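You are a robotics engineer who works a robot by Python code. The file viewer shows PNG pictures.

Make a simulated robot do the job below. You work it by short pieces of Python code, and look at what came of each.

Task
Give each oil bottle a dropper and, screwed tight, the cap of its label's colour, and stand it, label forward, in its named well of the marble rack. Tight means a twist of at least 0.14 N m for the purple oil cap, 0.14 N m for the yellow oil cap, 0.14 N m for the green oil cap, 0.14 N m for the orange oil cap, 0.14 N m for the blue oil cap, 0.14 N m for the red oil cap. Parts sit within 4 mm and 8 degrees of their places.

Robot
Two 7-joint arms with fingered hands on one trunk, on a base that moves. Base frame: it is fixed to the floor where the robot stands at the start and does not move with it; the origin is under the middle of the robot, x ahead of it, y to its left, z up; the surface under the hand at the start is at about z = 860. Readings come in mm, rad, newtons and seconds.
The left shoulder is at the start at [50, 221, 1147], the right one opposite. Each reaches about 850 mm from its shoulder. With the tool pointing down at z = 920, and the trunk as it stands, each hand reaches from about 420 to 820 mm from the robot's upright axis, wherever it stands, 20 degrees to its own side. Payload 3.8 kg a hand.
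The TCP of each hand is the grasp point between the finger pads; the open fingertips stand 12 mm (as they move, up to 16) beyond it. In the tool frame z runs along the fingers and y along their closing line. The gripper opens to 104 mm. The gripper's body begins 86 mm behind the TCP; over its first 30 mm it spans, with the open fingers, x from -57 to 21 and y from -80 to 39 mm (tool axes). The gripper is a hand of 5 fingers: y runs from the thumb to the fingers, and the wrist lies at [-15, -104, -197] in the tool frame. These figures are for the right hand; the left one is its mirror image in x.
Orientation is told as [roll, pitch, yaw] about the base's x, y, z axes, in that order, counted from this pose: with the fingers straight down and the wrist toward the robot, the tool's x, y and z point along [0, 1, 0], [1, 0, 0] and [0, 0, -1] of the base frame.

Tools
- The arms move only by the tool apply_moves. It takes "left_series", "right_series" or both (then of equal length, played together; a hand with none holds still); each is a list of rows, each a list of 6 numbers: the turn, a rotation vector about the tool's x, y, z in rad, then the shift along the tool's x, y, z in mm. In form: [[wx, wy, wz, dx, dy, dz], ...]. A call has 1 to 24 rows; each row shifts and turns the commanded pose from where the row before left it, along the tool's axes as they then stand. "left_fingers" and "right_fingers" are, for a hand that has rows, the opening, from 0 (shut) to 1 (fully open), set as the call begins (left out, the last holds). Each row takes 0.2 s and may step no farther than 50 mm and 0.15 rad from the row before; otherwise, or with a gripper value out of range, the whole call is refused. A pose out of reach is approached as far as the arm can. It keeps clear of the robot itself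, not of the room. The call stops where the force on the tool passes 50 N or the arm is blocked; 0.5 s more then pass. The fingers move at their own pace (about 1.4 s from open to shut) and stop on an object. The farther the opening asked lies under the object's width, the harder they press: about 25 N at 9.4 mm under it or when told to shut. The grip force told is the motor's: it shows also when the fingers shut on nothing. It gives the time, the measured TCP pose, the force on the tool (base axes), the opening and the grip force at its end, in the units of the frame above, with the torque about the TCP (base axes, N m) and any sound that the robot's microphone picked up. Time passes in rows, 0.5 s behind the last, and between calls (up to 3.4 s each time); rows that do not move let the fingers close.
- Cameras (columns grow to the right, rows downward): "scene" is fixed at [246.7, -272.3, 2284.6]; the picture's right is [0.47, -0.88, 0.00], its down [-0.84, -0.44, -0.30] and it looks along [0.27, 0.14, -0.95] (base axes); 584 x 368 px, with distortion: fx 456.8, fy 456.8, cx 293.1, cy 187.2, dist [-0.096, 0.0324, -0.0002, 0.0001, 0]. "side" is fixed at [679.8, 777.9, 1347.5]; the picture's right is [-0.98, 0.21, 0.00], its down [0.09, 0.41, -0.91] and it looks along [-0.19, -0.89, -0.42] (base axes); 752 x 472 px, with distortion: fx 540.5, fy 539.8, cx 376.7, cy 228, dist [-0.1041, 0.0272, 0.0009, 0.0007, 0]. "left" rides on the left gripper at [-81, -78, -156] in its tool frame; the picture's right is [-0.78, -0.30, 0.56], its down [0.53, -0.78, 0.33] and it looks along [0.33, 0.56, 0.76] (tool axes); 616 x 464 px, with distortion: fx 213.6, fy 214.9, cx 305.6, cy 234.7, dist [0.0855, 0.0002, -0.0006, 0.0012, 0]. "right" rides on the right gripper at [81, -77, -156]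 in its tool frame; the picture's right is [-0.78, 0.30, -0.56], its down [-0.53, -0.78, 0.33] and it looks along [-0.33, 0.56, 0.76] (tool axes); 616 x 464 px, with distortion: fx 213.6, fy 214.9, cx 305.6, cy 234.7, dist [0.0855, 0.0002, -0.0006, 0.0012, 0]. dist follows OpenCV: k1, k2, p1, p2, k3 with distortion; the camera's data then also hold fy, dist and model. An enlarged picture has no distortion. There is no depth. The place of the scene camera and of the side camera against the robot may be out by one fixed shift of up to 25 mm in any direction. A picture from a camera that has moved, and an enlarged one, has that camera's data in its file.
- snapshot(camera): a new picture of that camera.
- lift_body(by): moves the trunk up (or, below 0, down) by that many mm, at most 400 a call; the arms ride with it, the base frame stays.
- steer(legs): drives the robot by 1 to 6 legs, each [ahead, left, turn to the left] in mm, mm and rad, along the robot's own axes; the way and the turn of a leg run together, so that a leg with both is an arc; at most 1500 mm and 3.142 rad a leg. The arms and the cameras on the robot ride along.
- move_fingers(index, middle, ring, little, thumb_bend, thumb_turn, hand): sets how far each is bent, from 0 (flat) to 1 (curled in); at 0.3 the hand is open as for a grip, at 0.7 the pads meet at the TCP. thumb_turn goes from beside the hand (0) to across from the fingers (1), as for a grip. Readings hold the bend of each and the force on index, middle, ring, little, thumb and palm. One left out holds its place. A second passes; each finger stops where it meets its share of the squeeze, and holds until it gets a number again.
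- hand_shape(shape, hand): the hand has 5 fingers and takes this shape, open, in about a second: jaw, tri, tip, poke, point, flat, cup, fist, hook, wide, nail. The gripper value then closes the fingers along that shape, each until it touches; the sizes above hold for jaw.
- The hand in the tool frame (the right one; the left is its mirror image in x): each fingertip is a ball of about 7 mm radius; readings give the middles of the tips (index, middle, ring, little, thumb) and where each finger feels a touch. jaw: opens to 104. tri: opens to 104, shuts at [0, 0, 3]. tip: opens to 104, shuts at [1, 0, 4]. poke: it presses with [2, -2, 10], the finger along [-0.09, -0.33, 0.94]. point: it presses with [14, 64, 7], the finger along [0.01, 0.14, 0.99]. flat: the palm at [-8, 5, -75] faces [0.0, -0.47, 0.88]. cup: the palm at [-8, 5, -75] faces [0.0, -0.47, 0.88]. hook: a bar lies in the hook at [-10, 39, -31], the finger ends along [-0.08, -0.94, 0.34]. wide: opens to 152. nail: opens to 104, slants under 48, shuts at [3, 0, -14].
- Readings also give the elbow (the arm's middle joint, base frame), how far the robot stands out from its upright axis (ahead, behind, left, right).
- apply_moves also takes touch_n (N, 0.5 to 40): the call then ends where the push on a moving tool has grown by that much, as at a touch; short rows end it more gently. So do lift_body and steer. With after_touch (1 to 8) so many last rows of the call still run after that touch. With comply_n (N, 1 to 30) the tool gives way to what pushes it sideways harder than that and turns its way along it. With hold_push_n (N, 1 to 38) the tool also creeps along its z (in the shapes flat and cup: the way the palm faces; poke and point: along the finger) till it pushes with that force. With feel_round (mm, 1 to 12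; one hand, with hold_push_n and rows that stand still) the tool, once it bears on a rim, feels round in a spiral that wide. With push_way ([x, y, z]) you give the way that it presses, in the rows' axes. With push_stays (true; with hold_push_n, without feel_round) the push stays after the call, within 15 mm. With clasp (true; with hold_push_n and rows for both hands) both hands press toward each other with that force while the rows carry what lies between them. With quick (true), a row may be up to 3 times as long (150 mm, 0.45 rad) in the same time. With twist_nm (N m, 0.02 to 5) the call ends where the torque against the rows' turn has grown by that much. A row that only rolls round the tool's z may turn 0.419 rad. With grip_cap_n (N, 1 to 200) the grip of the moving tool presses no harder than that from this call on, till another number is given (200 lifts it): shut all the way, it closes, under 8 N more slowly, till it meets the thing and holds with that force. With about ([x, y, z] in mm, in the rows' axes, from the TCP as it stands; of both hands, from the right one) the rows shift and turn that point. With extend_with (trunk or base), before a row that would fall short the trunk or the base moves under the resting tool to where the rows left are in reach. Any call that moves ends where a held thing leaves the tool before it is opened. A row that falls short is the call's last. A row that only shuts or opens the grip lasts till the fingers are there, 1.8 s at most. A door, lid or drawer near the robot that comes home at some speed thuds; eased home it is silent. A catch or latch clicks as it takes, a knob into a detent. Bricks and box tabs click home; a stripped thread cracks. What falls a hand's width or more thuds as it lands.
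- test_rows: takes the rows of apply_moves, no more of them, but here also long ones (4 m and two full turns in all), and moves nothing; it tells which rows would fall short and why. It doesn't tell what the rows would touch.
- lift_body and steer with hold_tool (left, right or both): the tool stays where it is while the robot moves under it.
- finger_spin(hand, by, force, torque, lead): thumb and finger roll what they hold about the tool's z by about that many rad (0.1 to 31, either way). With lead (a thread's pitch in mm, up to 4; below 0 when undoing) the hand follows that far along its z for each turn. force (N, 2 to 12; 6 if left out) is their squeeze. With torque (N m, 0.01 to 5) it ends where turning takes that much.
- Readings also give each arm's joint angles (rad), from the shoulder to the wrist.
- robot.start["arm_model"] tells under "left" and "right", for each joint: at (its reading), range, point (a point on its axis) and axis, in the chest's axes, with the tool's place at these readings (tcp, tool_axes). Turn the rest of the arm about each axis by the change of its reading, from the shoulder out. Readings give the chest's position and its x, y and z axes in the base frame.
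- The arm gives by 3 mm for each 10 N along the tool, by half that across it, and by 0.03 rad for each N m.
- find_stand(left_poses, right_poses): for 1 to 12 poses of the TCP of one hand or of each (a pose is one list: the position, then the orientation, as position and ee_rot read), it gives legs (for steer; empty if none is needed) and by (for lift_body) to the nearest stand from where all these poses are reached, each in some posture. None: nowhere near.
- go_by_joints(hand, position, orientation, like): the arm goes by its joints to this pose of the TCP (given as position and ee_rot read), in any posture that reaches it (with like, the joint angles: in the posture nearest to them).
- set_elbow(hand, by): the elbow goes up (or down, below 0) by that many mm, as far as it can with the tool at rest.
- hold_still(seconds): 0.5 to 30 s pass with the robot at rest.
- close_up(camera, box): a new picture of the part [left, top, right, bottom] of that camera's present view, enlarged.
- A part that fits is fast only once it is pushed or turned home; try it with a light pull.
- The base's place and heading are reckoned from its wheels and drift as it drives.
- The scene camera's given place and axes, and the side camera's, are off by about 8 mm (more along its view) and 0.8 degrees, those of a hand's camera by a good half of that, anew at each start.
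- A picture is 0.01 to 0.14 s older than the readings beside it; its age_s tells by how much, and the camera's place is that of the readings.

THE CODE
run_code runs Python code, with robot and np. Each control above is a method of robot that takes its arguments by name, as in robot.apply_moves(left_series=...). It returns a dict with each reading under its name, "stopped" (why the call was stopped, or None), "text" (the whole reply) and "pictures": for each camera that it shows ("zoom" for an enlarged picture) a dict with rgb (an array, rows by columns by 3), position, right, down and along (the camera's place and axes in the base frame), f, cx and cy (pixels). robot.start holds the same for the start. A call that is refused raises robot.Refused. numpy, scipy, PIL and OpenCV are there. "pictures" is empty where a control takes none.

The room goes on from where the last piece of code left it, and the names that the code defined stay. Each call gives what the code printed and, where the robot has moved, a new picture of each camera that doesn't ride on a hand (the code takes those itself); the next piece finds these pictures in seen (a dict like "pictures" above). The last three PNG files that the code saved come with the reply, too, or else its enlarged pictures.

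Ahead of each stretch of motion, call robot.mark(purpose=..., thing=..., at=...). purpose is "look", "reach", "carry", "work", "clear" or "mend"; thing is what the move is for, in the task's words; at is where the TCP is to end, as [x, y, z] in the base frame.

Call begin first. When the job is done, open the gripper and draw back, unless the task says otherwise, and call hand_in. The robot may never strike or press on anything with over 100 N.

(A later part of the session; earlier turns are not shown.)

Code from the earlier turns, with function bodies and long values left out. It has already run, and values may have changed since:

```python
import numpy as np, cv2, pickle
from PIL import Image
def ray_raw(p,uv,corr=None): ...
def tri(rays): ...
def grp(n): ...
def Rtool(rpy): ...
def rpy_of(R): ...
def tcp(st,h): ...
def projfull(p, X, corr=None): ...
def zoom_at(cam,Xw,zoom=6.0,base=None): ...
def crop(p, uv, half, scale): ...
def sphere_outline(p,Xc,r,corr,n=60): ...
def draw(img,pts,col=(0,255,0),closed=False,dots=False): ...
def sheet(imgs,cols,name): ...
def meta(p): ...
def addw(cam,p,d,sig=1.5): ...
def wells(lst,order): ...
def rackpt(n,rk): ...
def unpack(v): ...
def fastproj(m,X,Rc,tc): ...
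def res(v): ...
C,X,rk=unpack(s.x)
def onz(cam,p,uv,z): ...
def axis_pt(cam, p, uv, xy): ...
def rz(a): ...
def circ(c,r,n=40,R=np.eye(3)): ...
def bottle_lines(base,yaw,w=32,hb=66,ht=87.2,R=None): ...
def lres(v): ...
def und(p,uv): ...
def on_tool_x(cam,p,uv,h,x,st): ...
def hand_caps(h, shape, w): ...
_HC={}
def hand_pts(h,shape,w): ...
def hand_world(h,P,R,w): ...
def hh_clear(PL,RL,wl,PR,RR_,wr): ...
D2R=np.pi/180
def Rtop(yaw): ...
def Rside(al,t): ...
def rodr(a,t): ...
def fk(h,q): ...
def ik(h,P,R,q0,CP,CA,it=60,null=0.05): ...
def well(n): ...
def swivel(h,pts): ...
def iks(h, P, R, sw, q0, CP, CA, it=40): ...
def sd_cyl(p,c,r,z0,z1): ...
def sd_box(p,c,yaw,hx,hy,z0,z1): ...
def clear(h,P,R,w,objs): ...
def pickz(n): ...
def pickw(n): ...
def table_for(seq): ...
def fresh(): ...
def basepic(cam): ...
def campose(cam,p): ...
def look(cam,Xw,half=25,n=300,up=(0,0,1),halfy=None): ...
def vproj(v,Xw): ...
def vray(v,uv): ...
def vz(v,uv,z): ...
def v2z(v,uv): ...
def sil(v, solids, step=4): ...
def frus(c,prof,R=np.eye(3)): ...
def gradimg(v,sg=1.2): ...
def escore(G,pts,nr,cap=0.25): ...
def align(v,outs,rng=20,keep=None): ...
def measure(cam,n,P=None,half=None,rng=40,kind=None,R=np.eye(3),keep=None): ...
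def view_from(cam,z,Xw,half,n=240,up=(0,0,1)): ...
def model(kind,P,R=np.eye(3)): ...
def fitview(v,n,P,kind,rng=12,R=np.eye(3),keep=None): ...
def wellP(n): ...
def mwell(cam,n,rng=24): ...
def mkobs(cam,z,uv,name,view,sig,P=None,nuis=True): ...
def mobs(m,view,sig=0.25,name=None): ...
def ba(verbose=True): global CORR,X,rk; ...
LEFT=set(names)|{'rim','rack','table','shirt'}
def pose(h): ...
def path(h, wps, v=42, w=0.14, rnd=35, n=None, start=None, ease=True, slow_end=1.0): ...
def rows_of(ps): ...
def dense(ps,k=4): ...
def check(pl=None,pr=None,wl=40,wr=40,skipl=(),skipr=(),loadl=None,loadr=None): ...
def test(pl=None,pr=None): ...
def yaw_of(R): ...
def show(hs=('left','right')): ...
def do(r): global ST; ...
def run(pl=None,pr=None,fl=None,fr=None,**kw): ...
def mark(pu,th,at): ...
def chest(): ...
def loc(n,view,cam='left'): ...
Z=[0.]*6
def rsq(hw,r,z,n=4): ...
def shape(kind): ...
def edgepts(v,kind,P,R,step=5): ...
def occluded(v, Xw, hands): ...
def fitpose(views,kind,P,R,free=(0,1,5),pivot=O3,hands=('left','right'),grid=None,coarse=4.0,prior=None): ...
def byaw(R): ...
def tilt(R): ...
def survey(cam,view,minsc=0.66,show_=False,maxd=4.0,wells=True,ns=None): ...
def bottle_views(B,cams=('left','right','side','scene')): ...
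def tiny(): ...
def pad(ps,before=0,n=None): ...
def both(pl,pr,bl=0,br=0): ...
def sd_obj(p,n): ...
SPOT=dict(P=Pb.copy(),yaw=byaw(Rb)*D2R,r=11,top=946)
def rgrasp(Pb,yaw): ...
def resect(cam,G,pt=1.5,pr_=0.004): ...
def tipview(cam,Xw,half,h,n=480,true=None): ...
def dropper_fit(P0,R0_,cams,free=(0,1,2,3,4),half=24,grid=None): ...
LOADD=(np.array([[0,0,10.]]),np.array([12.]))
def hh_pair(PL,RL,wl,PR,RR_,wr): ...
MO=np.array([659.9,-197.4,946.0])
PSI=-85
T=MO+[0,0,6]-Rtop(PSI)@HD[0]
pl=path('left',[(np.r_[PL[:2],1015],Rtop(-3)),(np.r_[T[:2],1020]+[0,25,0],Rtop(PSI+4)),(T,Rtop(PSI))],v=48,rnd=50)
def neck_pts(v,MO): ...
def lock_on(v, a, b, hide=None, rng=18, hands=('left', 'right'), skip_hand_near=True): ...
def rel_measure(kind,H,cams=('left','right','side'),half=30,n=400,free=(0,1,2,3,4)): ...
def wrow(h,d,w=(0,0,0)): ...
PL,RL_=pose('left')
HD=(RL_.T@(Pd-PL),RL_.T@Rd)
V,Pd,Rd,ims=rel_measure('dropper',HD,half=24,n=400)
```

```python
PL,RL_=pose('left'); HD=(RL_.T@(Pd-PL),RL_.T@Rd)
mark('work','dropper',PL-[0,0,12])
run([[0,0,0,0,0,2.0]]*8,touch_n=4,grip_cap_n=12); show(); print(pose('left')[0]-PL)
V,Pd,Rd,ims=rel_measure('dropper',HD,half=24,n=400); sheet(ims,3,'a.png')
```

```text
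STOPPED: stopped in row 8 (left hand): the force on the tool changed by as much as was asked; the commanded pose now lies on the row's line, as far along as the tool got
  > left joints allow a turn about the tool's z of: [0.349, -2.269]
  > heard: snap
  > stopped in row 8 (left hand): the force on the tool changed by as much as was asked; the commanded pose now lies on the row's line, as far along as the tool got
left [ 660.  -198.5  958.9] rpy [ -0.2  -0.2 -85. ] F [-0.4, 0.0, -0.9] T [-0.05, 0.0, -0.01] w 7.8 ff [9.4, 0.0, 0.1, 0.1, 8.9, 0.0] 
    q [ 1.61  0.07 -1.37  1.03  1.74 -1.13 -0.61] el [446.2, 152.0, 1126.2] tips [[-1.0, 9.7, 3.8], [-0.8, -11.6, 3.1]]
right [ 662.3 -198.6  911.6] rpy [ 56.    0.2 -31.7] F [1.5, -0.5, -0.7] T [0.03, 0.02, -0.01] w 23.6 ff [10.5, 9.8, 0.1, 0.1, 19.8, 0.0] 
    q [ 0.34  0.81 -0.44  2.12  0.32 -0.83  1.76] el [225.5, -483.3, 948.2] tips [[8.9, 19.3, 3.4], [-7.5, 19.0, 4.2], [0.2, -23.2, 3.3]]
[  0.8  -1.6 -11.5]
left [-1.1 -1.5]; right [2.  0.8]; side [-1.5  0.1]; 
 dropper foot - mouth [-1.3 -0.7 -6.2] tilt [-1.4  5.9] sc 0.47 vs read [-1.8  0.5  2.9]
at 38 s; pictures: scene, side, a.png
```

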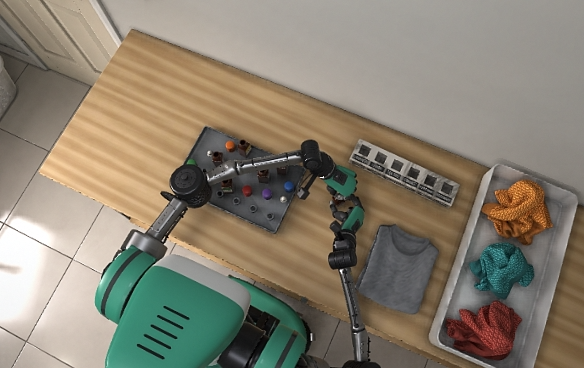

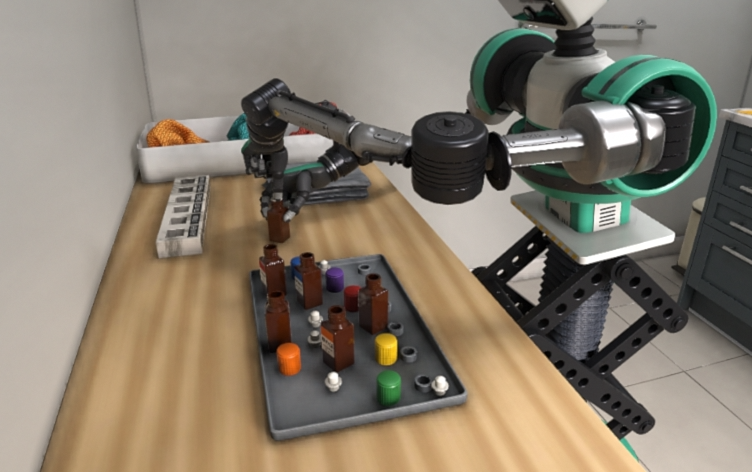

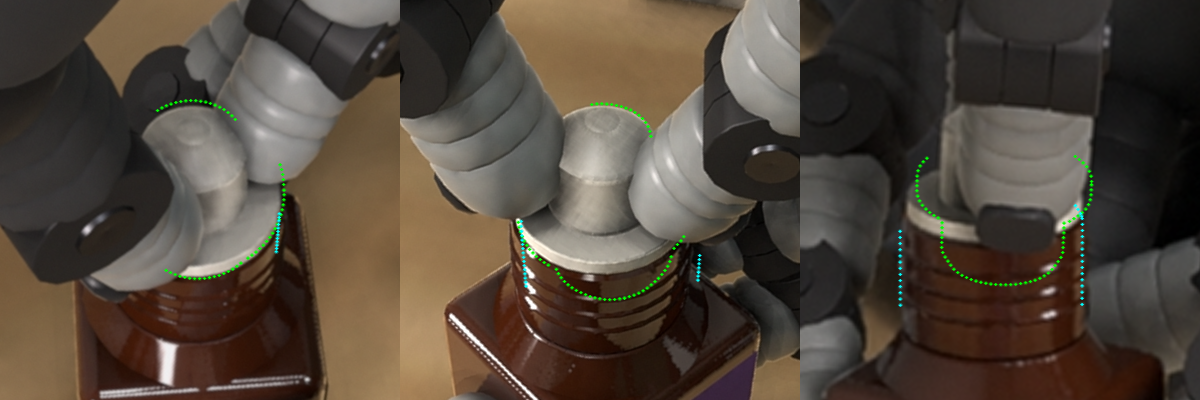

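```python
PL,RL_=pose('left')
run([[0,0,0,0,0,-0.8]]*4,touch_n=2.0); show(); print(pose('left')[0]-PL)
sheet([look(c,MO+[0,0,2],24,400)['rgb'] for c in ('right','side')],2,'a.png')
```

```text
STOPPED: stopped in row 4 (left hand): the force on the tool changed by as much as was asked; the commanded pose now lies on the row's line, as far along as the tool got
  > left joints allow a turn about the tool's z of: [0.349, -2.269]
  > stopped in row 4 (left hand): the force on the tool changed by as much as was asked; the commanded pose now lies on the row's line, as far along as the tool got
left [ 659.4 -197.1  959.6] rpy [ -0.2  -0.2 -85. ] F [0.3, -1.3, -0.8] T [-0.07, 0.01, 0.0] w 7.0 ff [7.5, 0.0, 0.1, 0.1, 6.0, 0.0] 
    q [ 1.61  0.08 -1.37  1.03  1.74 -1.13 -0.61] el [446.0, 154.2, 1125.3] tips [[-1.0, 9.7, 3.8], [-0.8, -11.6, 3.1]]
right [ 662.1 -198.7  911.6] rpy [ 55.7   0.2 -31.7] F [-0.7, 0.9, 0.1] T [0.02, -0.01, -0.01] w 23.4 ff [9.9, 9.7, 0.0, 0.0, 20.3, 0.0] 
    q [ 0.34  0.81 -0.44  2.12  0.32 -0.83  1.76] el [225.5, -483.3, 948.2] tips [[8.9, 19.3, 3.4], [-7.5, 19.0, 4.2], [0.2, -23.2, 3.3]]
[-0.6  1.4  0.7]
at 39 s; pictures: scene, side, a.png
```

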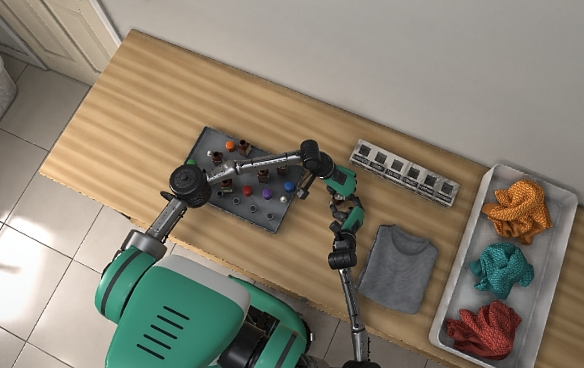

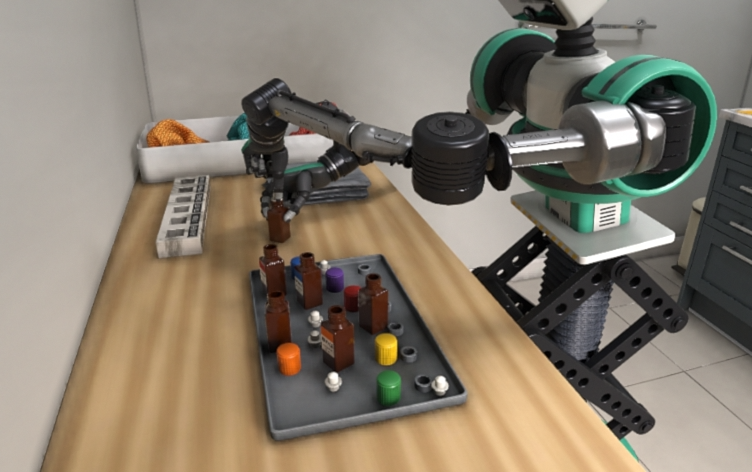

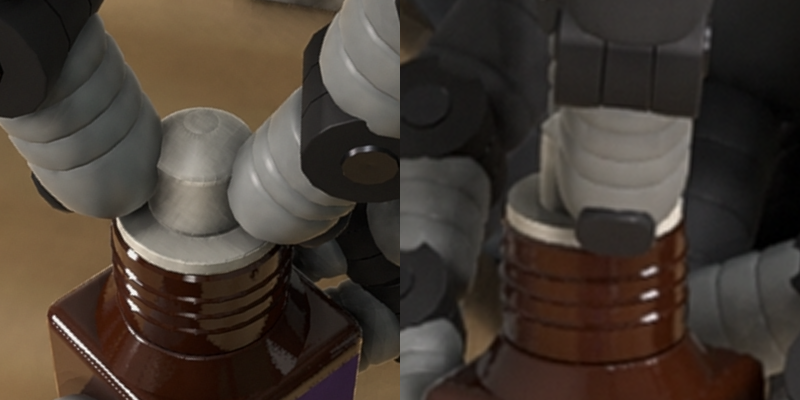

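```python
SPOT.update(top=961)
def pickz(n): return dict(b=945.5,c=891.0,d=887.3)[grp(n)]
def pickw(n): return dict(b=38,c=43,d=27)[grp(n)]
def yaw_table(n,ys=range(-130,111,10)):
    print(n,' '.join('%d:%d'%(y,min(min(clear('left',np.r_[X[n][:2],pickz(n)+dz],Rtop(y),pickw(n),LEFT-{n,'table'})[0] for dz in (0,15,30)),hh_clear(np.r_[X[n][:2],pickz(n)],Rtop(y),pickw(n),*pose('right'),27))) for y in ys))
yaw_table('c_lav')
PL,RL_=pose('left'); Cc=X['c_lav']; YC=-104
pl=path('left',[(PL+[0,0,55],Rtop(PSI)),(np.r_[Cc[:2],1000],Rtop(YC)),(np.r_[Cc[:2],922],Rtop(YC))],v=42,rnd=40)
c=check(pl,wl=43,wr=27,skipl=['spot']); print(c,test(pl)); tiny()
```

```text
c_lav -130:2 -120:5 -110:9 -100:10 -90:4 -80:0 -70:-2 -60:-4 -50:-6 -40:-9 -30:-10 -20:-7 -10:-5 0:-3 10:-3 20:-3 30:-7 40:-7 50:-5 60:-3 70:0 80:5 90:10 100:7 110:5
{'left': (14.1, 'pep', 11.0), 'hands': (6.1, 0.0), 'rows': 11} every row is in reach
left fingertips at the last pose, as now bent (base frame): [[578.0, 5.0, 920.0], [590.0, 14.0, 983.0], [608.0, 11.0, 988.0], [619.0, 11.0, 994.0], [583.0, 26.0, 921.0]]
at 39 s; pictures: scene, side, t.png
```

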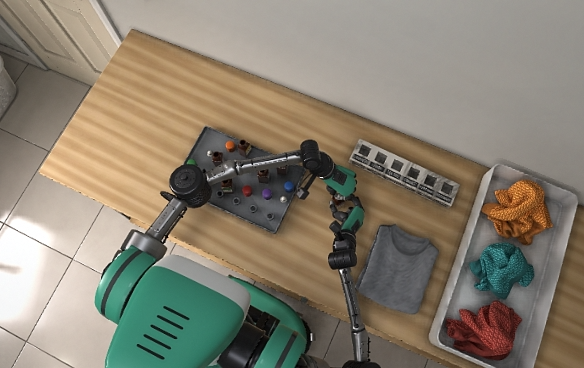

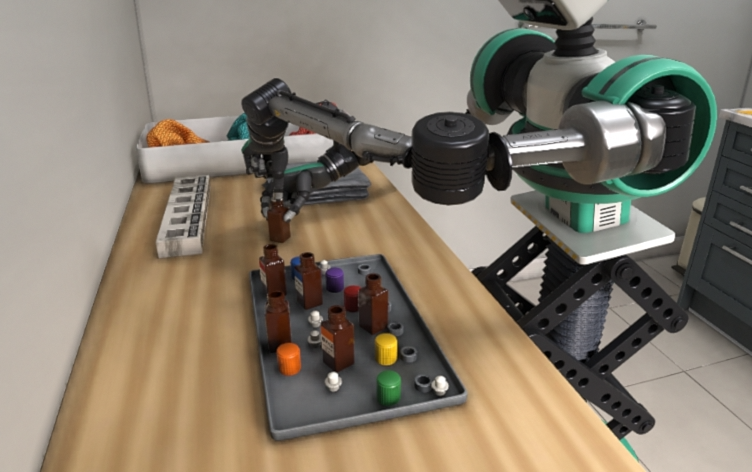

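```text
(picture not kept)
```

```python
v=look('side',MO+[0,0,10],110,700)
def vtool(v,uv,h,x,PR=None):
    P,R=PR or pose(h); c,d=vray(v,uv); c=R.T@(c-P); d=R.T@d; return (c+d*(x-c[0])/d[0]).round(1)
PRo=(np.array([662.6,-198.8,912.9]),pose('right')[1])
for nm,uv,x in [('tIP',(447,439),9),('tMCP',(514,366),2),('tbase',(522,240),5),('ttip',(405,492),0),('iMCP',(356,247),13),('iPIP',(284,340),21),('iDIP',(272,405),19)]: print(nm,vtool(v,uv,'right',x,PRo))
v=look('right',pose('left')[0]+[0,0,40],75,700); Image.fromarray(v['rgb']).save('a.png')
```

```text
tIP [  9.  -33.9 -15.9]
tMCP [  2.  -39.6 -51.8]
tbase [  5.  -22.5 -98.2]
ttip [  0.  -23.9   1.1]
iMCP [ 13.   28.2 -77.8]
iPIP [ 21.   30.1 -31.8]
iDIP [19.  23.5 -8.3]
at 39 s; pictures: a.png
```

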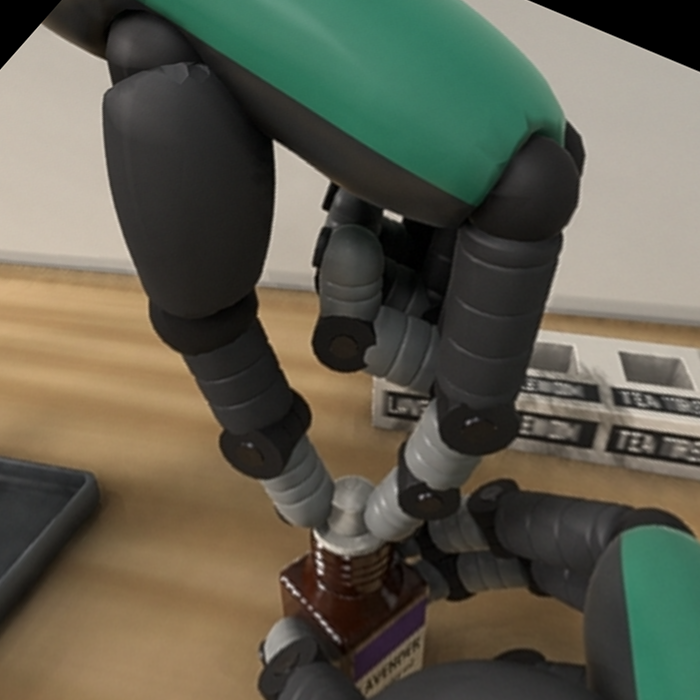

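```python
for nm,uv,x in [('tIP',(250,452),-9),('tMCP',(203,318),-2),('tbase',(150,50),-5),('ttip',(303,500),0),('iMCP',(527,183),-13),('iPIP',(480,430),-16),('iDIP',(426,500),-12),('itip',(392,515),0),('mDIP',(343,347),2),('thenarL',(106,130),-4),('thenarR',(273,170),-4)]: print(nm,vtool(v,uv,'left',x))
def hand_caps(h,shape,w):
    y=w/2+7; k=(59-y)/52.0; C=[]
    MC=dict(i=(12,29,-82),m=(-10,36,-83),r=(-30,30,-83),l=(-47,21,-82))
    for n,xx in zip('imrl',(2,-10,-22,-33)): C.append(((xx,-45,-122),MC[n],14))
    C+=[((-15,-60,-136),(-15,-104,-197),40),((-40,-104,-197),(10,-104,-197),42),((85,-84,-170),(85,-84,-171),27),((20,-80,-155),(85,-84,-170),11)]
    tb=np.array((5,-28,-96.)); tm=np.array((2,np.interp(y,[12,22,59],[-33,-38,-43]),-50)); ti=(1,np.interp(y,[12,22,59],[-23,-33,-54]),np.interp(y,[12,22,59],[-15,-16,-19])); tt=(0,-y,2.8)
    C+=[(tb,tb*0.35+tm*0.65,14.5),(tb*0.35+tm*0.65,tm,11.5),(tm,ti,10),(ti,tt,8.5),((0,-y-5,6),(0,-y-5,6.1),5)]
    def fing(n,xt):
        m=np.array(MC[n],float); tip=np.array([xt,y,3.8])
        pip=np.array([m[0]+(xt-m[0])*0.5,np.interp(y,[10,20,59],[26,30,45] if n=='i' else [38,44,62]),-35 if n=='i' else -38]); dip=np.array([m[0]+(xt-m[0])*0.8,np.interp(y,[10,20,59],[18,25,54] if n=='i' else [25,34,66]),-11])
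        return [(m,pip,10),(pip,dip,9),(dip,tip,8),((xt,y+5,7),(xt,y+5,7.1),5)]
    C+=fing('i',0 if shape=='tip' else 9)
    cur=dict(m=[(-11,31,-30),(-10,3,-29),(-9,-3,-47)],r=[(-30,23,-35),(-28,0,-38),(-25,-6,-55)],l=[(-46,12,-44),(-41,-5,-47),(-36,-9,-61)])
    if shape=='tri': C+=fing('m',-9); del cur['m']
    for n,(a,b,c) in cur.items(): C+=[(MC[n],a,10),(a,b,9.5),(b,c,8.5)]
    return C
_HC.clear()
im=v['rgb'].copy(); p,r=hand_world('left',*pose('left'),8)
for q,rr in zip(p[::2],r[::2]):
    if rr<20: draw(im,vproj(v,circ(q,rr,20,v['R'].T)),(255,255,0))
Image.fromarray(im).save('a.png'); yaw_table('c_lav'); print(check(pl,wl=43,wr=27,skipl=['spot']))
```

```text
tIP [ -9.  -21.5 -15.7]
tMCP [ -2.  -31.9 -45.6]
tbase [ -5.  -32.7 -96.9]
ttip [ -0.  -12.4   6.4]
iMCP [-13.   30.  -79.8]
iPIP [-16.   28.  -34.8]
iDIP [-12.   19.1 -11.3]
itip [ 0.  10.8  7.2]
mDIP [  2.   -1.9 -39.3]
thenarL [ -4.  -44.5 -83.8]
thenarR [ -4. -13. -78.]
c_lav -130:-2 -120:0 -110:5 -100:10 -90:4 -80:0 -70:-1 -60:-3 -50:-5 -40:-9 -30:-10 -20:-7 -10:-5 0:-3 10:-3 20:-2 30:-3 40:-3 50:-2 60:0 70:3 80:7 90:10 100:9 110:9
{'left': (11.1, 'pep', 11.0), 'hands': (0.4, 0.0), 'rows': 11}
at 39 s; pictures: a.png
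```

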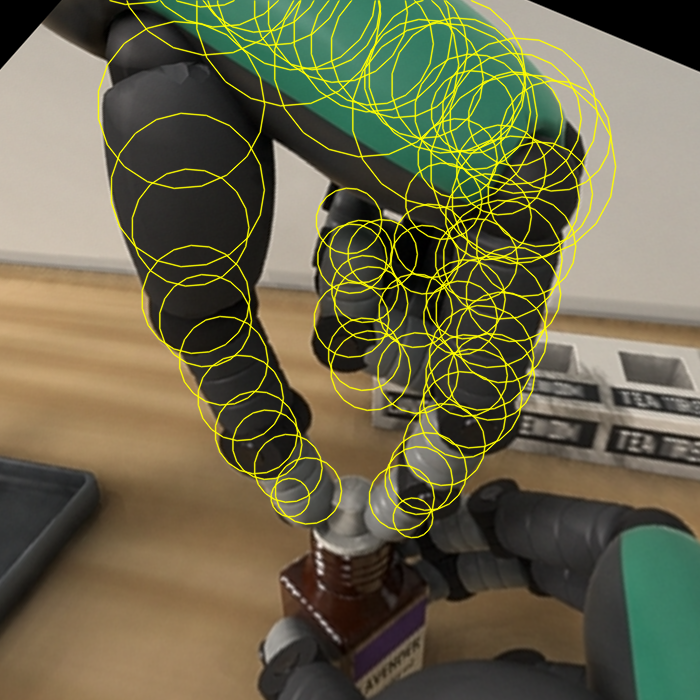

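```python
PR,RR_=pose('right')
for t in (56,60):
  for rel in range(-110,-39,10):
    Pq,Rq=rgrasp(MO,-32-90); Rq=Rside(-32,t)
    print(t,rel,[hh_pair(MO+[0,0,dz]+Rtop(-32+rel)[:,0]*dx,Rtop(-32+rel),w,Pq+[0,0,1],Rq,27)[0] for w,dz,dx in ((26,12,0),(36,12,0),(34,12,8),(34,12,-8),(34,16,0))])
for w in (27,34,40):
    P=well('tea')+[0,0,865+52]; R=Rside(-89,56)
    print(w,'down',[int(clear('right',P+[0,0,dz],R,w,['in_lem'])[0]) for dz in (0,15,30,45)],'back',[int(clear('right',P-R[:,2]*d,R,w,['in_lem'])[0]) for d in (10,20,30,45)])
tiny()
```

```text
56 -110 [np.float64(17.2), np.float64(14.7), np.float64(14.2), np.float64(10.2), np.float64(17.4)]
56 -100 [np.float64(18.5), np.float64(18.2), np.float64(10.6), np.float64(12.8), np.float64(19.4)]
56 -90 [np.float64(15.3), np.float64(14.1), np.float64(7.0), np.float64(16.3), np.float64(15.5)]
56 -80 [np.float64(12.1), np.float64(10.1), np.float64(3.6), np.float64(17.6), np.float64(11.7)]
56 -70 [np.float64(8.5), np.float64(6.0), np.float64(0.4), np.float64(13.1), np.float64(7.6)]
56 -60 [np.float64(5.6), np.float64(2.0), np.float64(-1.1), np.float64(8.3), np.float64(4.5)]
56 -50 [np.float64(3.4), np.float64(-0.4), np.float64(-0.8), np.float64(4.0), np.float64(2.5)]
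56 -40 [np.float64(2.7), np.float64(-1.2), np.float64(1.8), np.float64(0.6), np.float64(2.4)]
60 -110 [np.float64(18.5), np.float64(16.2), np.float64(15.7), np.float64(12.0), np.float64(19.1)]
60 -100 [np.float64(19.6), np.float64(19.2), np.float64(11.8), np.float64(14.4), np.float64(20.7)]
60 -90 [np.float64(16.5), np.float64(15.1), np.float64(8.4), np.float64(17.9), np.float64(17.0)]
60 -80 [np.float64(13.2), np.float64(11.4), np.float64(4.9), np.float64(18.5), np.float64(13.0)]
60 -70 [np.float64(9.8), np.float64(7.0), np.float64(2.2), np.float64(14.0), np.float64(9.3)]
60 -60 [np.float64(6.9), np.float64(3.5), np.float64(0.9), np.float64(9.3), np.float64(6.3)]
60 -50 [np.float64(5.1), np.float64(1.5), np.float64(1.6), np.float64(5.2), np.float64(4.8)]
60 -40 [np.float64(4.8), np.float64(1.0), np.float64(4.0), np.float64(2.3), np.float64(4.6)]
27 down [0, 4, 4, 4] back [1, 8, 11, 19]
34 down [-2, 2, 2, 2] back [0, 5, 8, 17]
40 down [-4, 0, 0, 0] back [-1, 3, 5, 15]
at 39 s; pictures: t.png
```

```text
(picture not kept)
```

```python
AL=15; PSI=-80
PL,RL_=pose('left'); PR,RR_=pose('right')
mark('clear','dropper',PL+[0,0,50]); run([Z],fl=0.22); show(['left'])
PL,RL_=pose('left'); YC=-102
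pl=path('left',[(PL+[0,0,55],Rtop(-85)),(np.r_[Cc[:2],1000],Rtop(YC)),(np.r_[Cc[:2],922],Rtop(YC))],v=42,rnd=40)
dA=(AL+31.7)*D2R; ax=np.r_[MO[:2],0]
pr=path('right',[(ax+rz(dA)@(PR-ax)+[0,0,0.5],rz(dA)@RR_)],w=0.13)
pl,pr=both(pl,pr,0,3)
c=check(pl[2:],pr[2:],wl=43,wr=27,skipl=['spot'],skipr=['spot']); print(c); tt=test(pl,pr); print(tt)
assert c['hands'][0]>8 and c['right'][0]>15 and 'every row' in tt
mark('reach','purple oil cap',np.r_[Cc[:2],891])
run(pl,pr,fl=0.41); show()
G=survey('left','left4',wells=False,show_=True); G2=survey('right','right3'); ba()
```

```text
> left joints allow a turn about the tool's z of: [0.349, -2.269]
left [ 658.8 -197.3  960.2] rpy [ -0.2  -0.1 -85. ] F [1.3, 0.2, 0.0] T [0.0, 0.02, 0.01] w 21.8 ff [0.0, 0.0, 0.0, 0.0, 0.0, 0.0] 
    q [ 1.61  0.08 -1.37  1.03  1.74 -1.14 -0.61] el [443.7, 155.2, 1123.2] tips [[0.2, 19.2, 4.3], [0.7, -20.1, 2.6]]
{'left': (12.1, 'pep', 9.0), 'right': (28.2, 'table', 0.0), 'hands': (27.6, 0.0), 'rows': 10}
every row is in reach
left fingertips at the last pose, as now bent (base frame): [[578.0, -4.0, 918.0], [592.0, 16.0, 972.0], [608.0, 15.0, 980.0], [619.0, 15.0, 985.0], [586.0, 34.0, 920.0]]
right fingertips at the last pose, as now bent (base frame): [[678.0, -183.0, 918.0], [680.0, -192.0, 904.0], [674.0, -263.0, 930.0], [676.0, -274.0, 922.0], [639.0, -199.0, 912.0]]
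left off aim [ 1.2 -1.9 -0.3] [0.3  0.05 0.01]
right off aim [-0.6  0.4  1.9] [ 0.35 -0.2   0.11]
  > left joints allow a turn about the tool's z of: [2.269, -4.014]
  > right joints allow a turn about the tool's z of: [2.443, -1.396]
left [582.5  11.7 921.7] rpy [  -0.1    0.3 -102. ] F [-0.9, 0.1, -0.7] T [0.02, -0.01, -0.04] w 40.1 ff [0.0, 0.1, 0.1, 0.1, 0.1, 0.0] 
    q [ 1.41  0.74 -1.26  1.64  1.88 -1.31 -0.96] el [380.3, 337.6, 1086.9] tips [[0.9, 28.2, 4.1], [0.1, -29.0, 2.1]]
right [ 661.8 -196.3  914. ] rpy [56.  -0.1 15.1] F [0.8, 0.0, 0.5] T [-0.01, 0.04, -0.01] w 23.2 ff [9.9, 9.8, 0.0, 0.0, 19.9, 0.0] 
    q [ 0.77  0.87 -0.66  1.56  1.88 -0.87  0.19] el [291.7, -493.1, 999.7] tips [[8.9, 19.3, 3.4], [-7.5, 19.0, 4.2], [0.2, -23.2, 3.3]]
left [('c_ros', [0.2, 0.4]), ('c_lav', [0.2, 0.3]), ('d4', [0.1, 0.2]), ('r3', [0.4, 0.3]), ('r4', [0.5, 0.5]), ('r5', [0.4, 0.6]), ('r6', [0.4, 0.9])] left out ['pep', 'ros']
right [('lem', [-1.5, 5.6]), ('ros', [-1.0, 2.9]), ('c_lav', [-1.2, 0.8]), ('c_pep', [-0.7, 2.1]), ('d6', [-1.0, 0.7]), ('r3', [-2.2, 2.9]), ('r4', [-1.9, 2.1]), ('r5', [-1.3, 1.4]), ('r6', [-1.4, 0.7]), ('Wlav', [0.9, 3.0]), ('Wlem', [1.2, 2.8]), ('Wtea', [1.2, 2.5])] left out ['c_ora', 'd3', 'd4', 'd5', 'r2']
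rms 0.65 worst [('scene', None, 'Wlem', 1.6), ('scene', None, 'w_pep_FL', 1.6), ('left', 'left1', 'd5', 1.5), ('scene', None, 'w_lav_BR', 1.5), ('side', 'prepoint', None, 1.4)]
scene [-0.004 -0.789  0.077] [ 6.334 -4.59   7.804] sd [2.6 3.1 1.7]
side [-0.376  0.125 -0.089] [ 1.994  8.616 10.031] sd [1.  0.8 1.1]
left [ 0.385 -0.01   0.097] [-0.141  0.807  3.013] sd [0.4 0.4 0.5]
right [-0.22  -0.189 -0.267] [-2.239  0.229  8.642] sd [0.6 0.6 0.6]
z [951.116 897.576 890.398 875.675] [0.505 0.533 0.538 0.56 ] off [ 2.285 -1.468 -0.   ] rack [ 857.208 -198.856    0.018  893.956  860.656   58.      34.268   47.483   31.438   32.524]
right0 [-1.1 -0.7 -0.9] [-0.12  0.16  0.77]
right1 [-0.2  0.7  0.7] [ 0.2  -0.01 -0.55]
right2 [ 2.3 -3.1 -2.8] [-0.32 -0.17  0.21]
right3 [-0.6  3.3  2.4] [ 0.28 -0.02 -0.22]
at 44 s; pictures: scene, side, s.png
```

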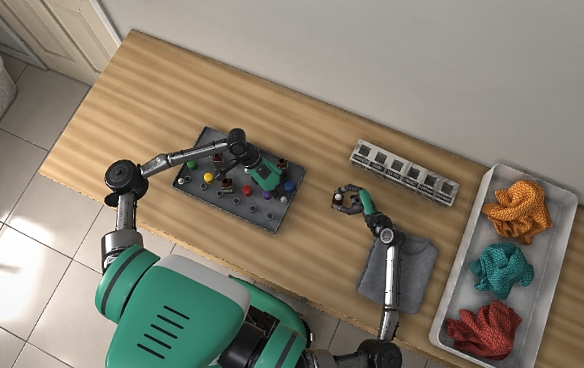

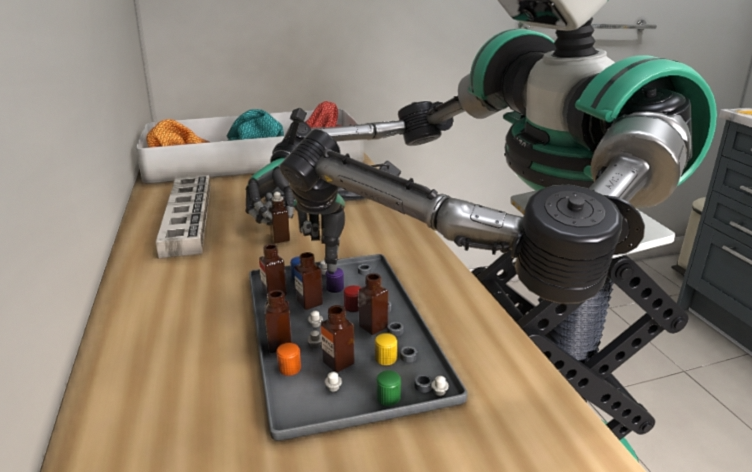

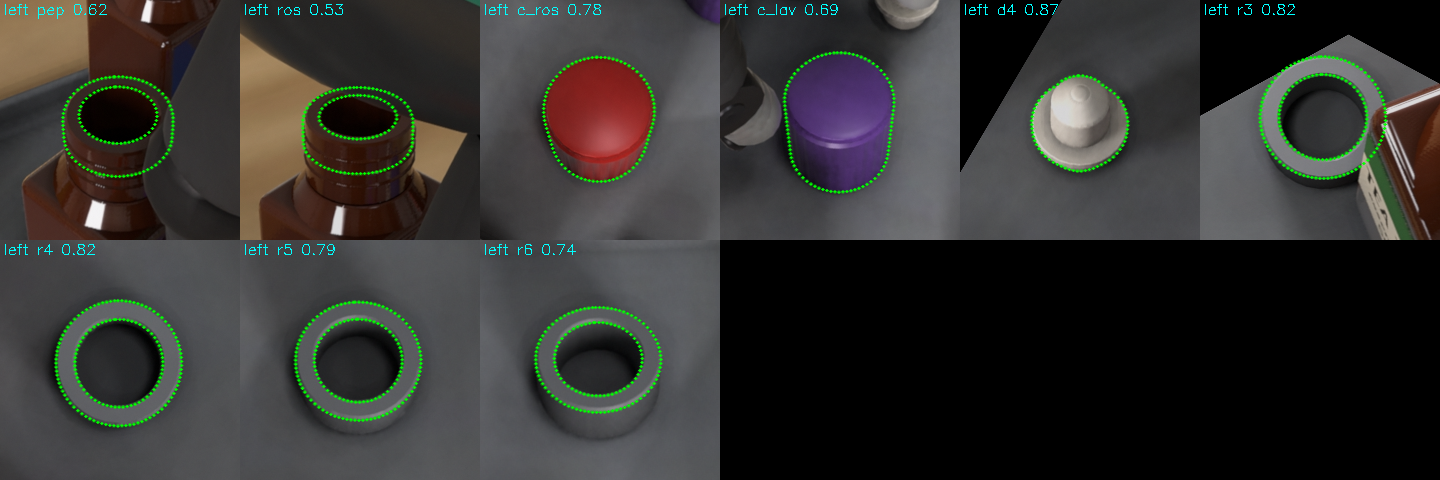

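```python
G=survey('left',None,wells=False); TL_=resect('left',G)
def grasp_target(n,yaw,z=None): return np.r_[X[n][:2],z or pickz(n)]+Rtop(yaw)@[0,1.0,0]
GC=grasp_target('c_lav',YC)
pl=path('left',[(GC+[0,0,18],Rtop(YC)),(GC,Rtop(YC))],v=11,start=TL_)
print(check(pl,wl=41,wr=27,skipl=['c_lav']),check(pl,wl=41,wr=27))
run(pl); show(['left'])
G=survey('left',None,wells=False); TL_=resect('left',G); print(TL_[1].T@(X['c_lav']-TL_[0]))
sheet([tipview('left',GC,45,'left',400),tipview('right',GC,60,'left',400),tipview('side',GC,60,'left',400)],3,'a.png')
```

```text
left [('c_ros', [0.1, 0.2]), ('c_lav', [0.1, 0.2]), ('d4', [0.1, 0.0]), ('r3', [0.3, 0.1]), ('r4', [0.3, 0.2]), ('r5', [0.2, 0.4]), ('r6', [0.3, 0.6])] left out ['pep', 'ros']
true tool - read: [-0.2  -0.07  0.48] [-0.06  0.06  0.03] rms 0.08
{'left': (10.8, 'pep', 6.0), 'hands': (161.0, 6.0), 'rows': 6} {'left': (3.0, 'c_lav', 4.0), 'hands': (161.0, 6.0), 'rows': 6}
left off aim [1.6 3.  0. ] [-0.08 -0.1   0.19]
  > left joints allow a turn about the tool's z of: [2.269, -3.491]
left [582.7  15.7 891. ] rpy [   0.1   -0.1 -101.8] F [0.1, -0.2, -0.8] T [-0.01, 0.0, 0.01] w 40.1 ff [0.0, 0.0, 0.1, 0.0, 0.0, 0.0] 
    q [ 1.37  0.75 -1.29  1.63  1.86 -1.25 -1.01] el [379.3, 340.4, 1079.5] tips [[0.9, 28.2, 4.1], [0.1, -29.0, 2.1]]
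left [('pep', [-1.2, 1.1]), ('c_ros', [0.9, 0.4]), ('d4', [0.1, -0.3]), ('r4', [1.8, 0.2]), ('r5', [1.6, 1.1]), ('r6', [1.4, 2.0])] left out ['c_lav', 'r3']
true tool - read: [-1.57  0.14  2.47] [-0.03  0.08  0.1 ] rms 0.07
[ 0.656  2.069 -4.106]
at 45 s; pictures: scene, side, a.png
```

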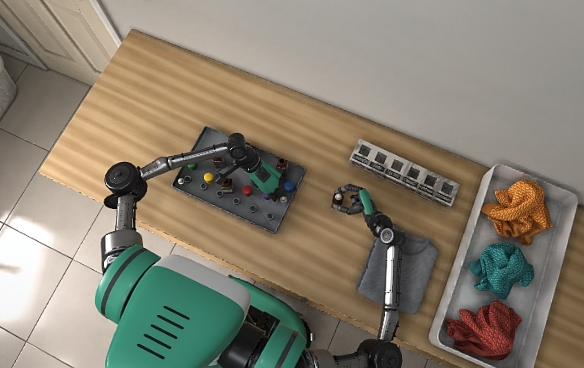

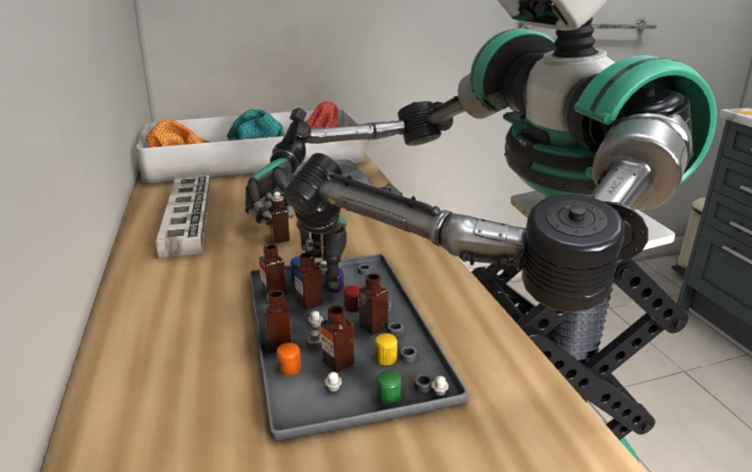

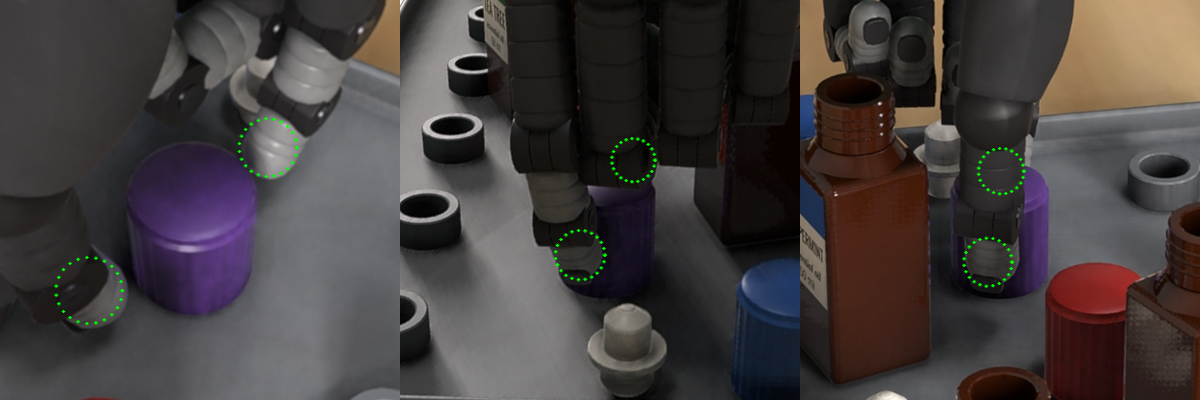

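```python
old=basepic('left'); fresh(); new=basepic('left'); print(old['position'],old['age_s'],new['position'],new['age_s'])
G=survey('left',None,wells=False); TL_=resect('left',G); print(TL_[1].T@(X['c_lav']-TL_[0])); tiny()
```

```text
[ 518.7  107.5 1045. ] 0.126 [ 518.7  107.5 1045. ] 0.126
left [('pep', [-1.2, 1.1]), ('c_ros', [0.9, 0.4]), ('d4', [0.1, -0.3]), ('r4', [1.8, 0.2]), ('r5', [1.6, 1.1]), ('r6', [1.4, 2.0])] left out ['c_lav', 'r3']
true tool - read: [-1.57  0.13  2.46] [-0.03  0.07  0.1 ] rms 0.06
[ 0.654  2.061 -4.115]
at 45 s; pictures: t.png
```

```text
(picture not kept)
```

```python
run([[0,0,0,0,3.0,0.8],Z])
G=survey('left',None,wells=False); TL_=resect('left',G); print(TL_[1].T@(X['c_lav']-TL_[0]))
run([Z],fl=0.0,grip_cap_n=10); show(['left'])
C0=X['c_lav']-[0,0,31]
V=[look(c,C0+[0,0,15],34,400) for c in ('left','right','side')]
Pc,Rc,sc,ims=fitpose(V[:1],'cap',C0,np.eye(3),free=(0,1),pivot=np.array([0,0,20.]),grid=[[-2,0,2],[-2,0,2]]); print(Pc-C0,tilt(Rc),sc)
PL,RL_=pose('left'); HC=(RL_.T@(Pc-PL),RL_.T@Rc); print(HC[0]); sheet(ims+[v['rgb'] for v in V[1:]],3,'a.png')
```

```text
left [('pep', [-0.3, -0.2]), ('c_ros', [0.4, -0.4]), ('d4', [-0.1, -0.8]), ('r4', [0.7, -0.7]), ('r5', [0.7, -0.4]), ('r6', [0.9, 0.0])] left out ['c_lav']
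true tool - read: [-0.75  0.71  0.95] [ 0.02  0.02 -0.05] rms 0.09
[ 0.069 -0.693 -7.223]
  > left joints allow a turn about the tool's z of: [2.269, -3.491]
left [581.9  12.6 889.4] rpy [   0.1   -0.1 -101.8] F [-0.6, 0.3, -0.1] T [-0.01, -0.03, 0.0] w 21.2 ff [7.3, 0.1, 0.0, 0.0, 7.7, 0.0] 
    q [ 1.37  0.75 -1.3   1.63  1.86 -1.24 -1.01] el [378.4, 339.1, 1074.5] tips [[-0.2, 18.1, 5.2], [0.5, -20.9, 2.9]]
[-0.007 -0.157  0.   ] [0. 0.] 0.47573408437240894
[-0.782 -0.817 22.822]
at 47 s; pictures: scene, side, a.png
```

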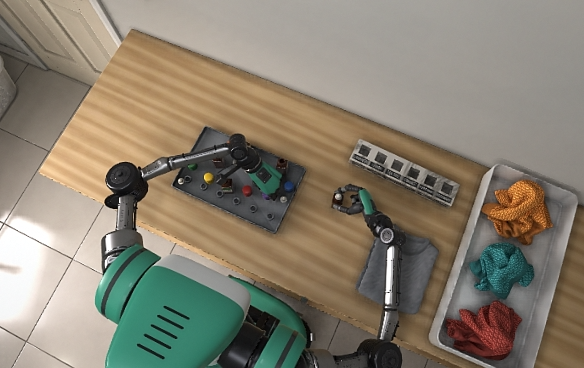

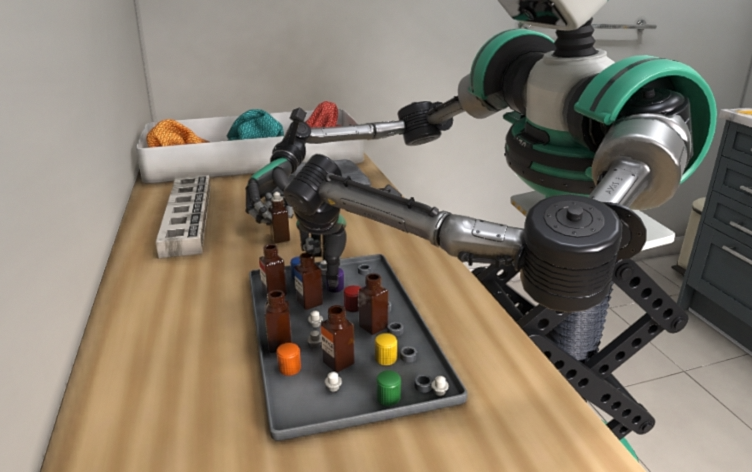

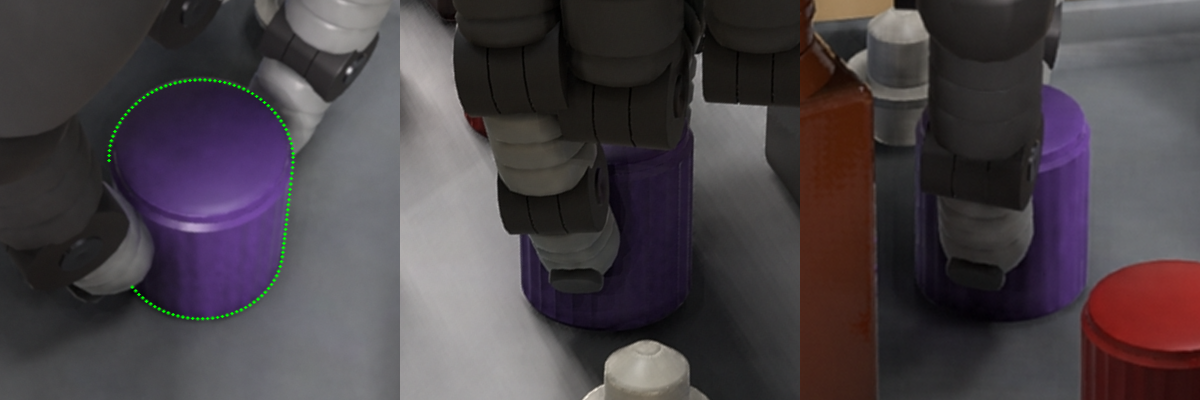

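```python
LEFT.discard('c_lav')
_model2=model
def model(kind,P,R=np.eye(3)):
    if kind=='t': return [[frus(P,[(15,1.5),(11.2,6.3),(2,6.4)],R),frus(P,[(2,10.45),(0,10.45)],R)]]
    return _model2(kind,P,R)
def find_mouth(MO,kind,cams=('right','scene','side')):
    ms=[]
    for c in cams:
        v=look(c,MO+[0,0,5 if kind=='t' else 0],22,240,up=(1,0,0) if c=='scene' else (0,0,1))
        if v is None or occluded(v,MO[None]+[0,0,3],('left',))[0]: continue
        ms.append(fitview(v,'mouth',MO,kind,rng=30))
    print([(m['cam'],round(m['sc'],2),m['P'].round(1)) for m in ms]); return ms
ms=find_mouth(MO+[0,0,1],'t',('right','scene')); print(tri([m['ray'] for m in ms]))
MO=np.r_[ms[1]['P'][:2],947]; SPOT.update(P=MO.copy(),yaw=(AL-90)*D2R)
T=MO+[0,0,19]-Rtop(PSI)@HC[0]
pl=path('left',[(np.r_[PL[:2],1005],Rtop(YC)),(np.r_[T[:2],1022]+[-6,15,0],Rtop(PSI-2)),(T,Rtop(PSI))],v=42,rnd=45)
LOADC=(np.array([[0,0,9.]]),np.array([20.]))
print(check(pl,wl=24,wr=26,loadl=LOADC),test(pl)); sheet([m['im'] for m in ms],3,'a.png')
```

```text
[('right', np.float64(0.82), array([ 660.7, -196.3,  947. ])), ('scene', np.float64(0.92), array([ 660. , -195.3,  947. ]))]
[ 660.808 -195.286  945.766]
{'left': (11.8, 'pep', 0.0), 'left load': (-1.2, 'spot', 11.0), 'hands': (30.5, 11.0), 'rows': 11} every row is in reach
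left fingertips at the last pose, as now bent (base frame): [[662.0, -214.0, 986.0], [667.0, -191.0, 1043.0], [682.0, -185.0, 1051.0], [693.0, -183.0, 1056.0], [655.0, -176.0, 987.0]]
at 47 s; pictures: scene, side, a.png
```

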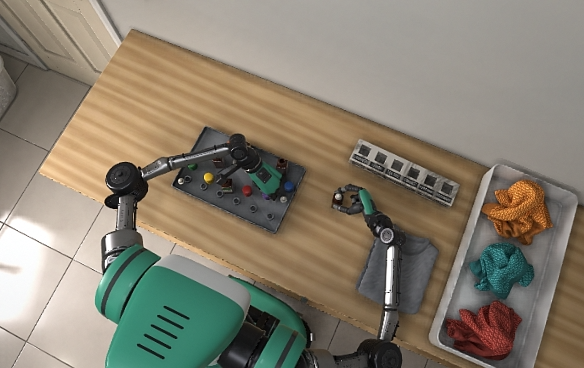

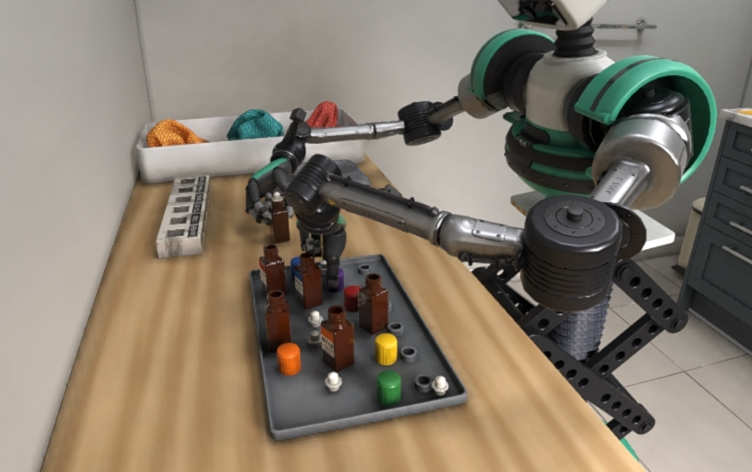

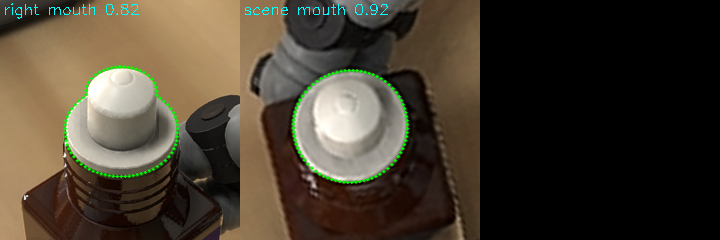

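```python
MO=np.array([660.3,-195.3,946.3])
mark('carry','purple oil cap',T-[0,0,30])
run(pl+[pl[-1]]); show()
def top_pts(v,MO):
    # flange and nipple outline of a seated dropper, and the neck's sides
    a=[];b=[]
    c=circ(MO+[0,0,2],10.45,60); c0=circ(MO,10.45,60); d=v['c']-MO; d=d[:2]/np.linalg.norm(d[:2]); f=(c0[:-1,:2]-MO[:2])@d
    k=f>0; a.append(c0[:-1][k]); b.append((c0[:-1]+(c0[1:]-c0[:-1])*0.1)[k])
    k=(f<0)&(f>-6); a.append(c[:-1][k]); b.append((c[:-1]+(c[1:]-c[:-1])*0.1)[k])
    e=np.array([-d[1],d[0],0])
    for sg in(-1,1):
        z=np.arange(-12,-0.9,0.8); A=MO+sg*10.95*e+np.outer(z,[0,0,1]); a.append(A); b.append(A+[0,0,0.1])
    return np.vstack(a),np.vstack(b)
def rel_measure(kind,H,cams=('left','right','side'),half=30,n=400,free=(0,1,2,3,4)):
    PL,RL_=pose('left'); P0=PL+RL_@H[0]; R_=RL_@H[1]; hgt=dict(dropper=12,cap=15)[kind]
    V=[look(c,(P0+R_@[0,0,hgt]+MO)/2,half,n) for c in cams]; W=[]; un=[]
    for v in V:
        s_=lock_on(v,*(neck_pts if kind=='dropper' else top_pts)(v,MO),hide=[x@R_.T+P0 for x in shape(kind)[0]]); print(v['cam'],None if s_ is None else s_.round(1),end='; ')
        (W if s_ is not None else un).append(v)
    P1,R1,sc,ims=fitpose(W,kind,P0,R_,free=free,pivot=np.array([0,0,hgt+3.]),grid=[[-2,0,2],[-2,0,2],[-2,0,2],[0],[0]][:len(free)])
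    print('\n',kind,'foot - mouth',(P1-MO).round(1),'tilt',tilt(R1),'sc',round(sc,2),'vs read',(P1-P0).round(1))
    for v,im in zip(W,ims): draw(im,v['lock'],(0,255,255),dots=True)
    return W,P1,R1,ims+[v['rgb'] for v in un]
V,Pc,Rc,ims=rel_measure('cap',HC,half=36,n=440); sheet(ims,3,'a.png')
```

```text
left off aim [-1.3 -0.   0.9] [-0.13  0.44 -0.39]
  > left joints allow a turn about the tool's z of: [0.524, -2.094]
left [ 659.6 -196.   989.7] rpy [ -0.5  -0.1 -80.4] F [0.1, -0.6, -0.1] T [-0.01, 0.06, 0.01] w 23.6 ff [5.0, 0.0, 0.0, 0.0, 5.2, 0.0] 
    q [ 1.66  0.09 -1.35  1.07  1.71 -1.15 -0.48] el [450.7, 160.7, 1141.2] tips [[-0.2, 18.1, 5.2], [0.5, -20.9, 2.9]]
right [ 662.  -196.4  914. ] rpy [56.  -0.1 15. ] F [0.5, 0.3, 0.4] T [0.0, -0.02, 0.0] w 23.1 ff [10.8, 9.9, 0.1, 0.1, 20.4, 0.0] 
    q [ 0.77  0.87 -0.66  1.56  1.87 -0.87  0.19] el [292.7, -490.8, 998.8] tips [[10.6, 17.7, 4.5], [-7.5, 19.0, 4.2], [-0.6, -22.2, 3.1]]
left [ 2.  -0.2]; right [-0.7  1.8]; side [ 2.5 -1.9]; 
 cap foot - mouth [ 0.9  1.3 19.4] tilt [-0.  -1.1] sc 0.51 vs read [ 2.7  1.4 -1.1]
at 50 s; pictures: scene, side, a.png
```

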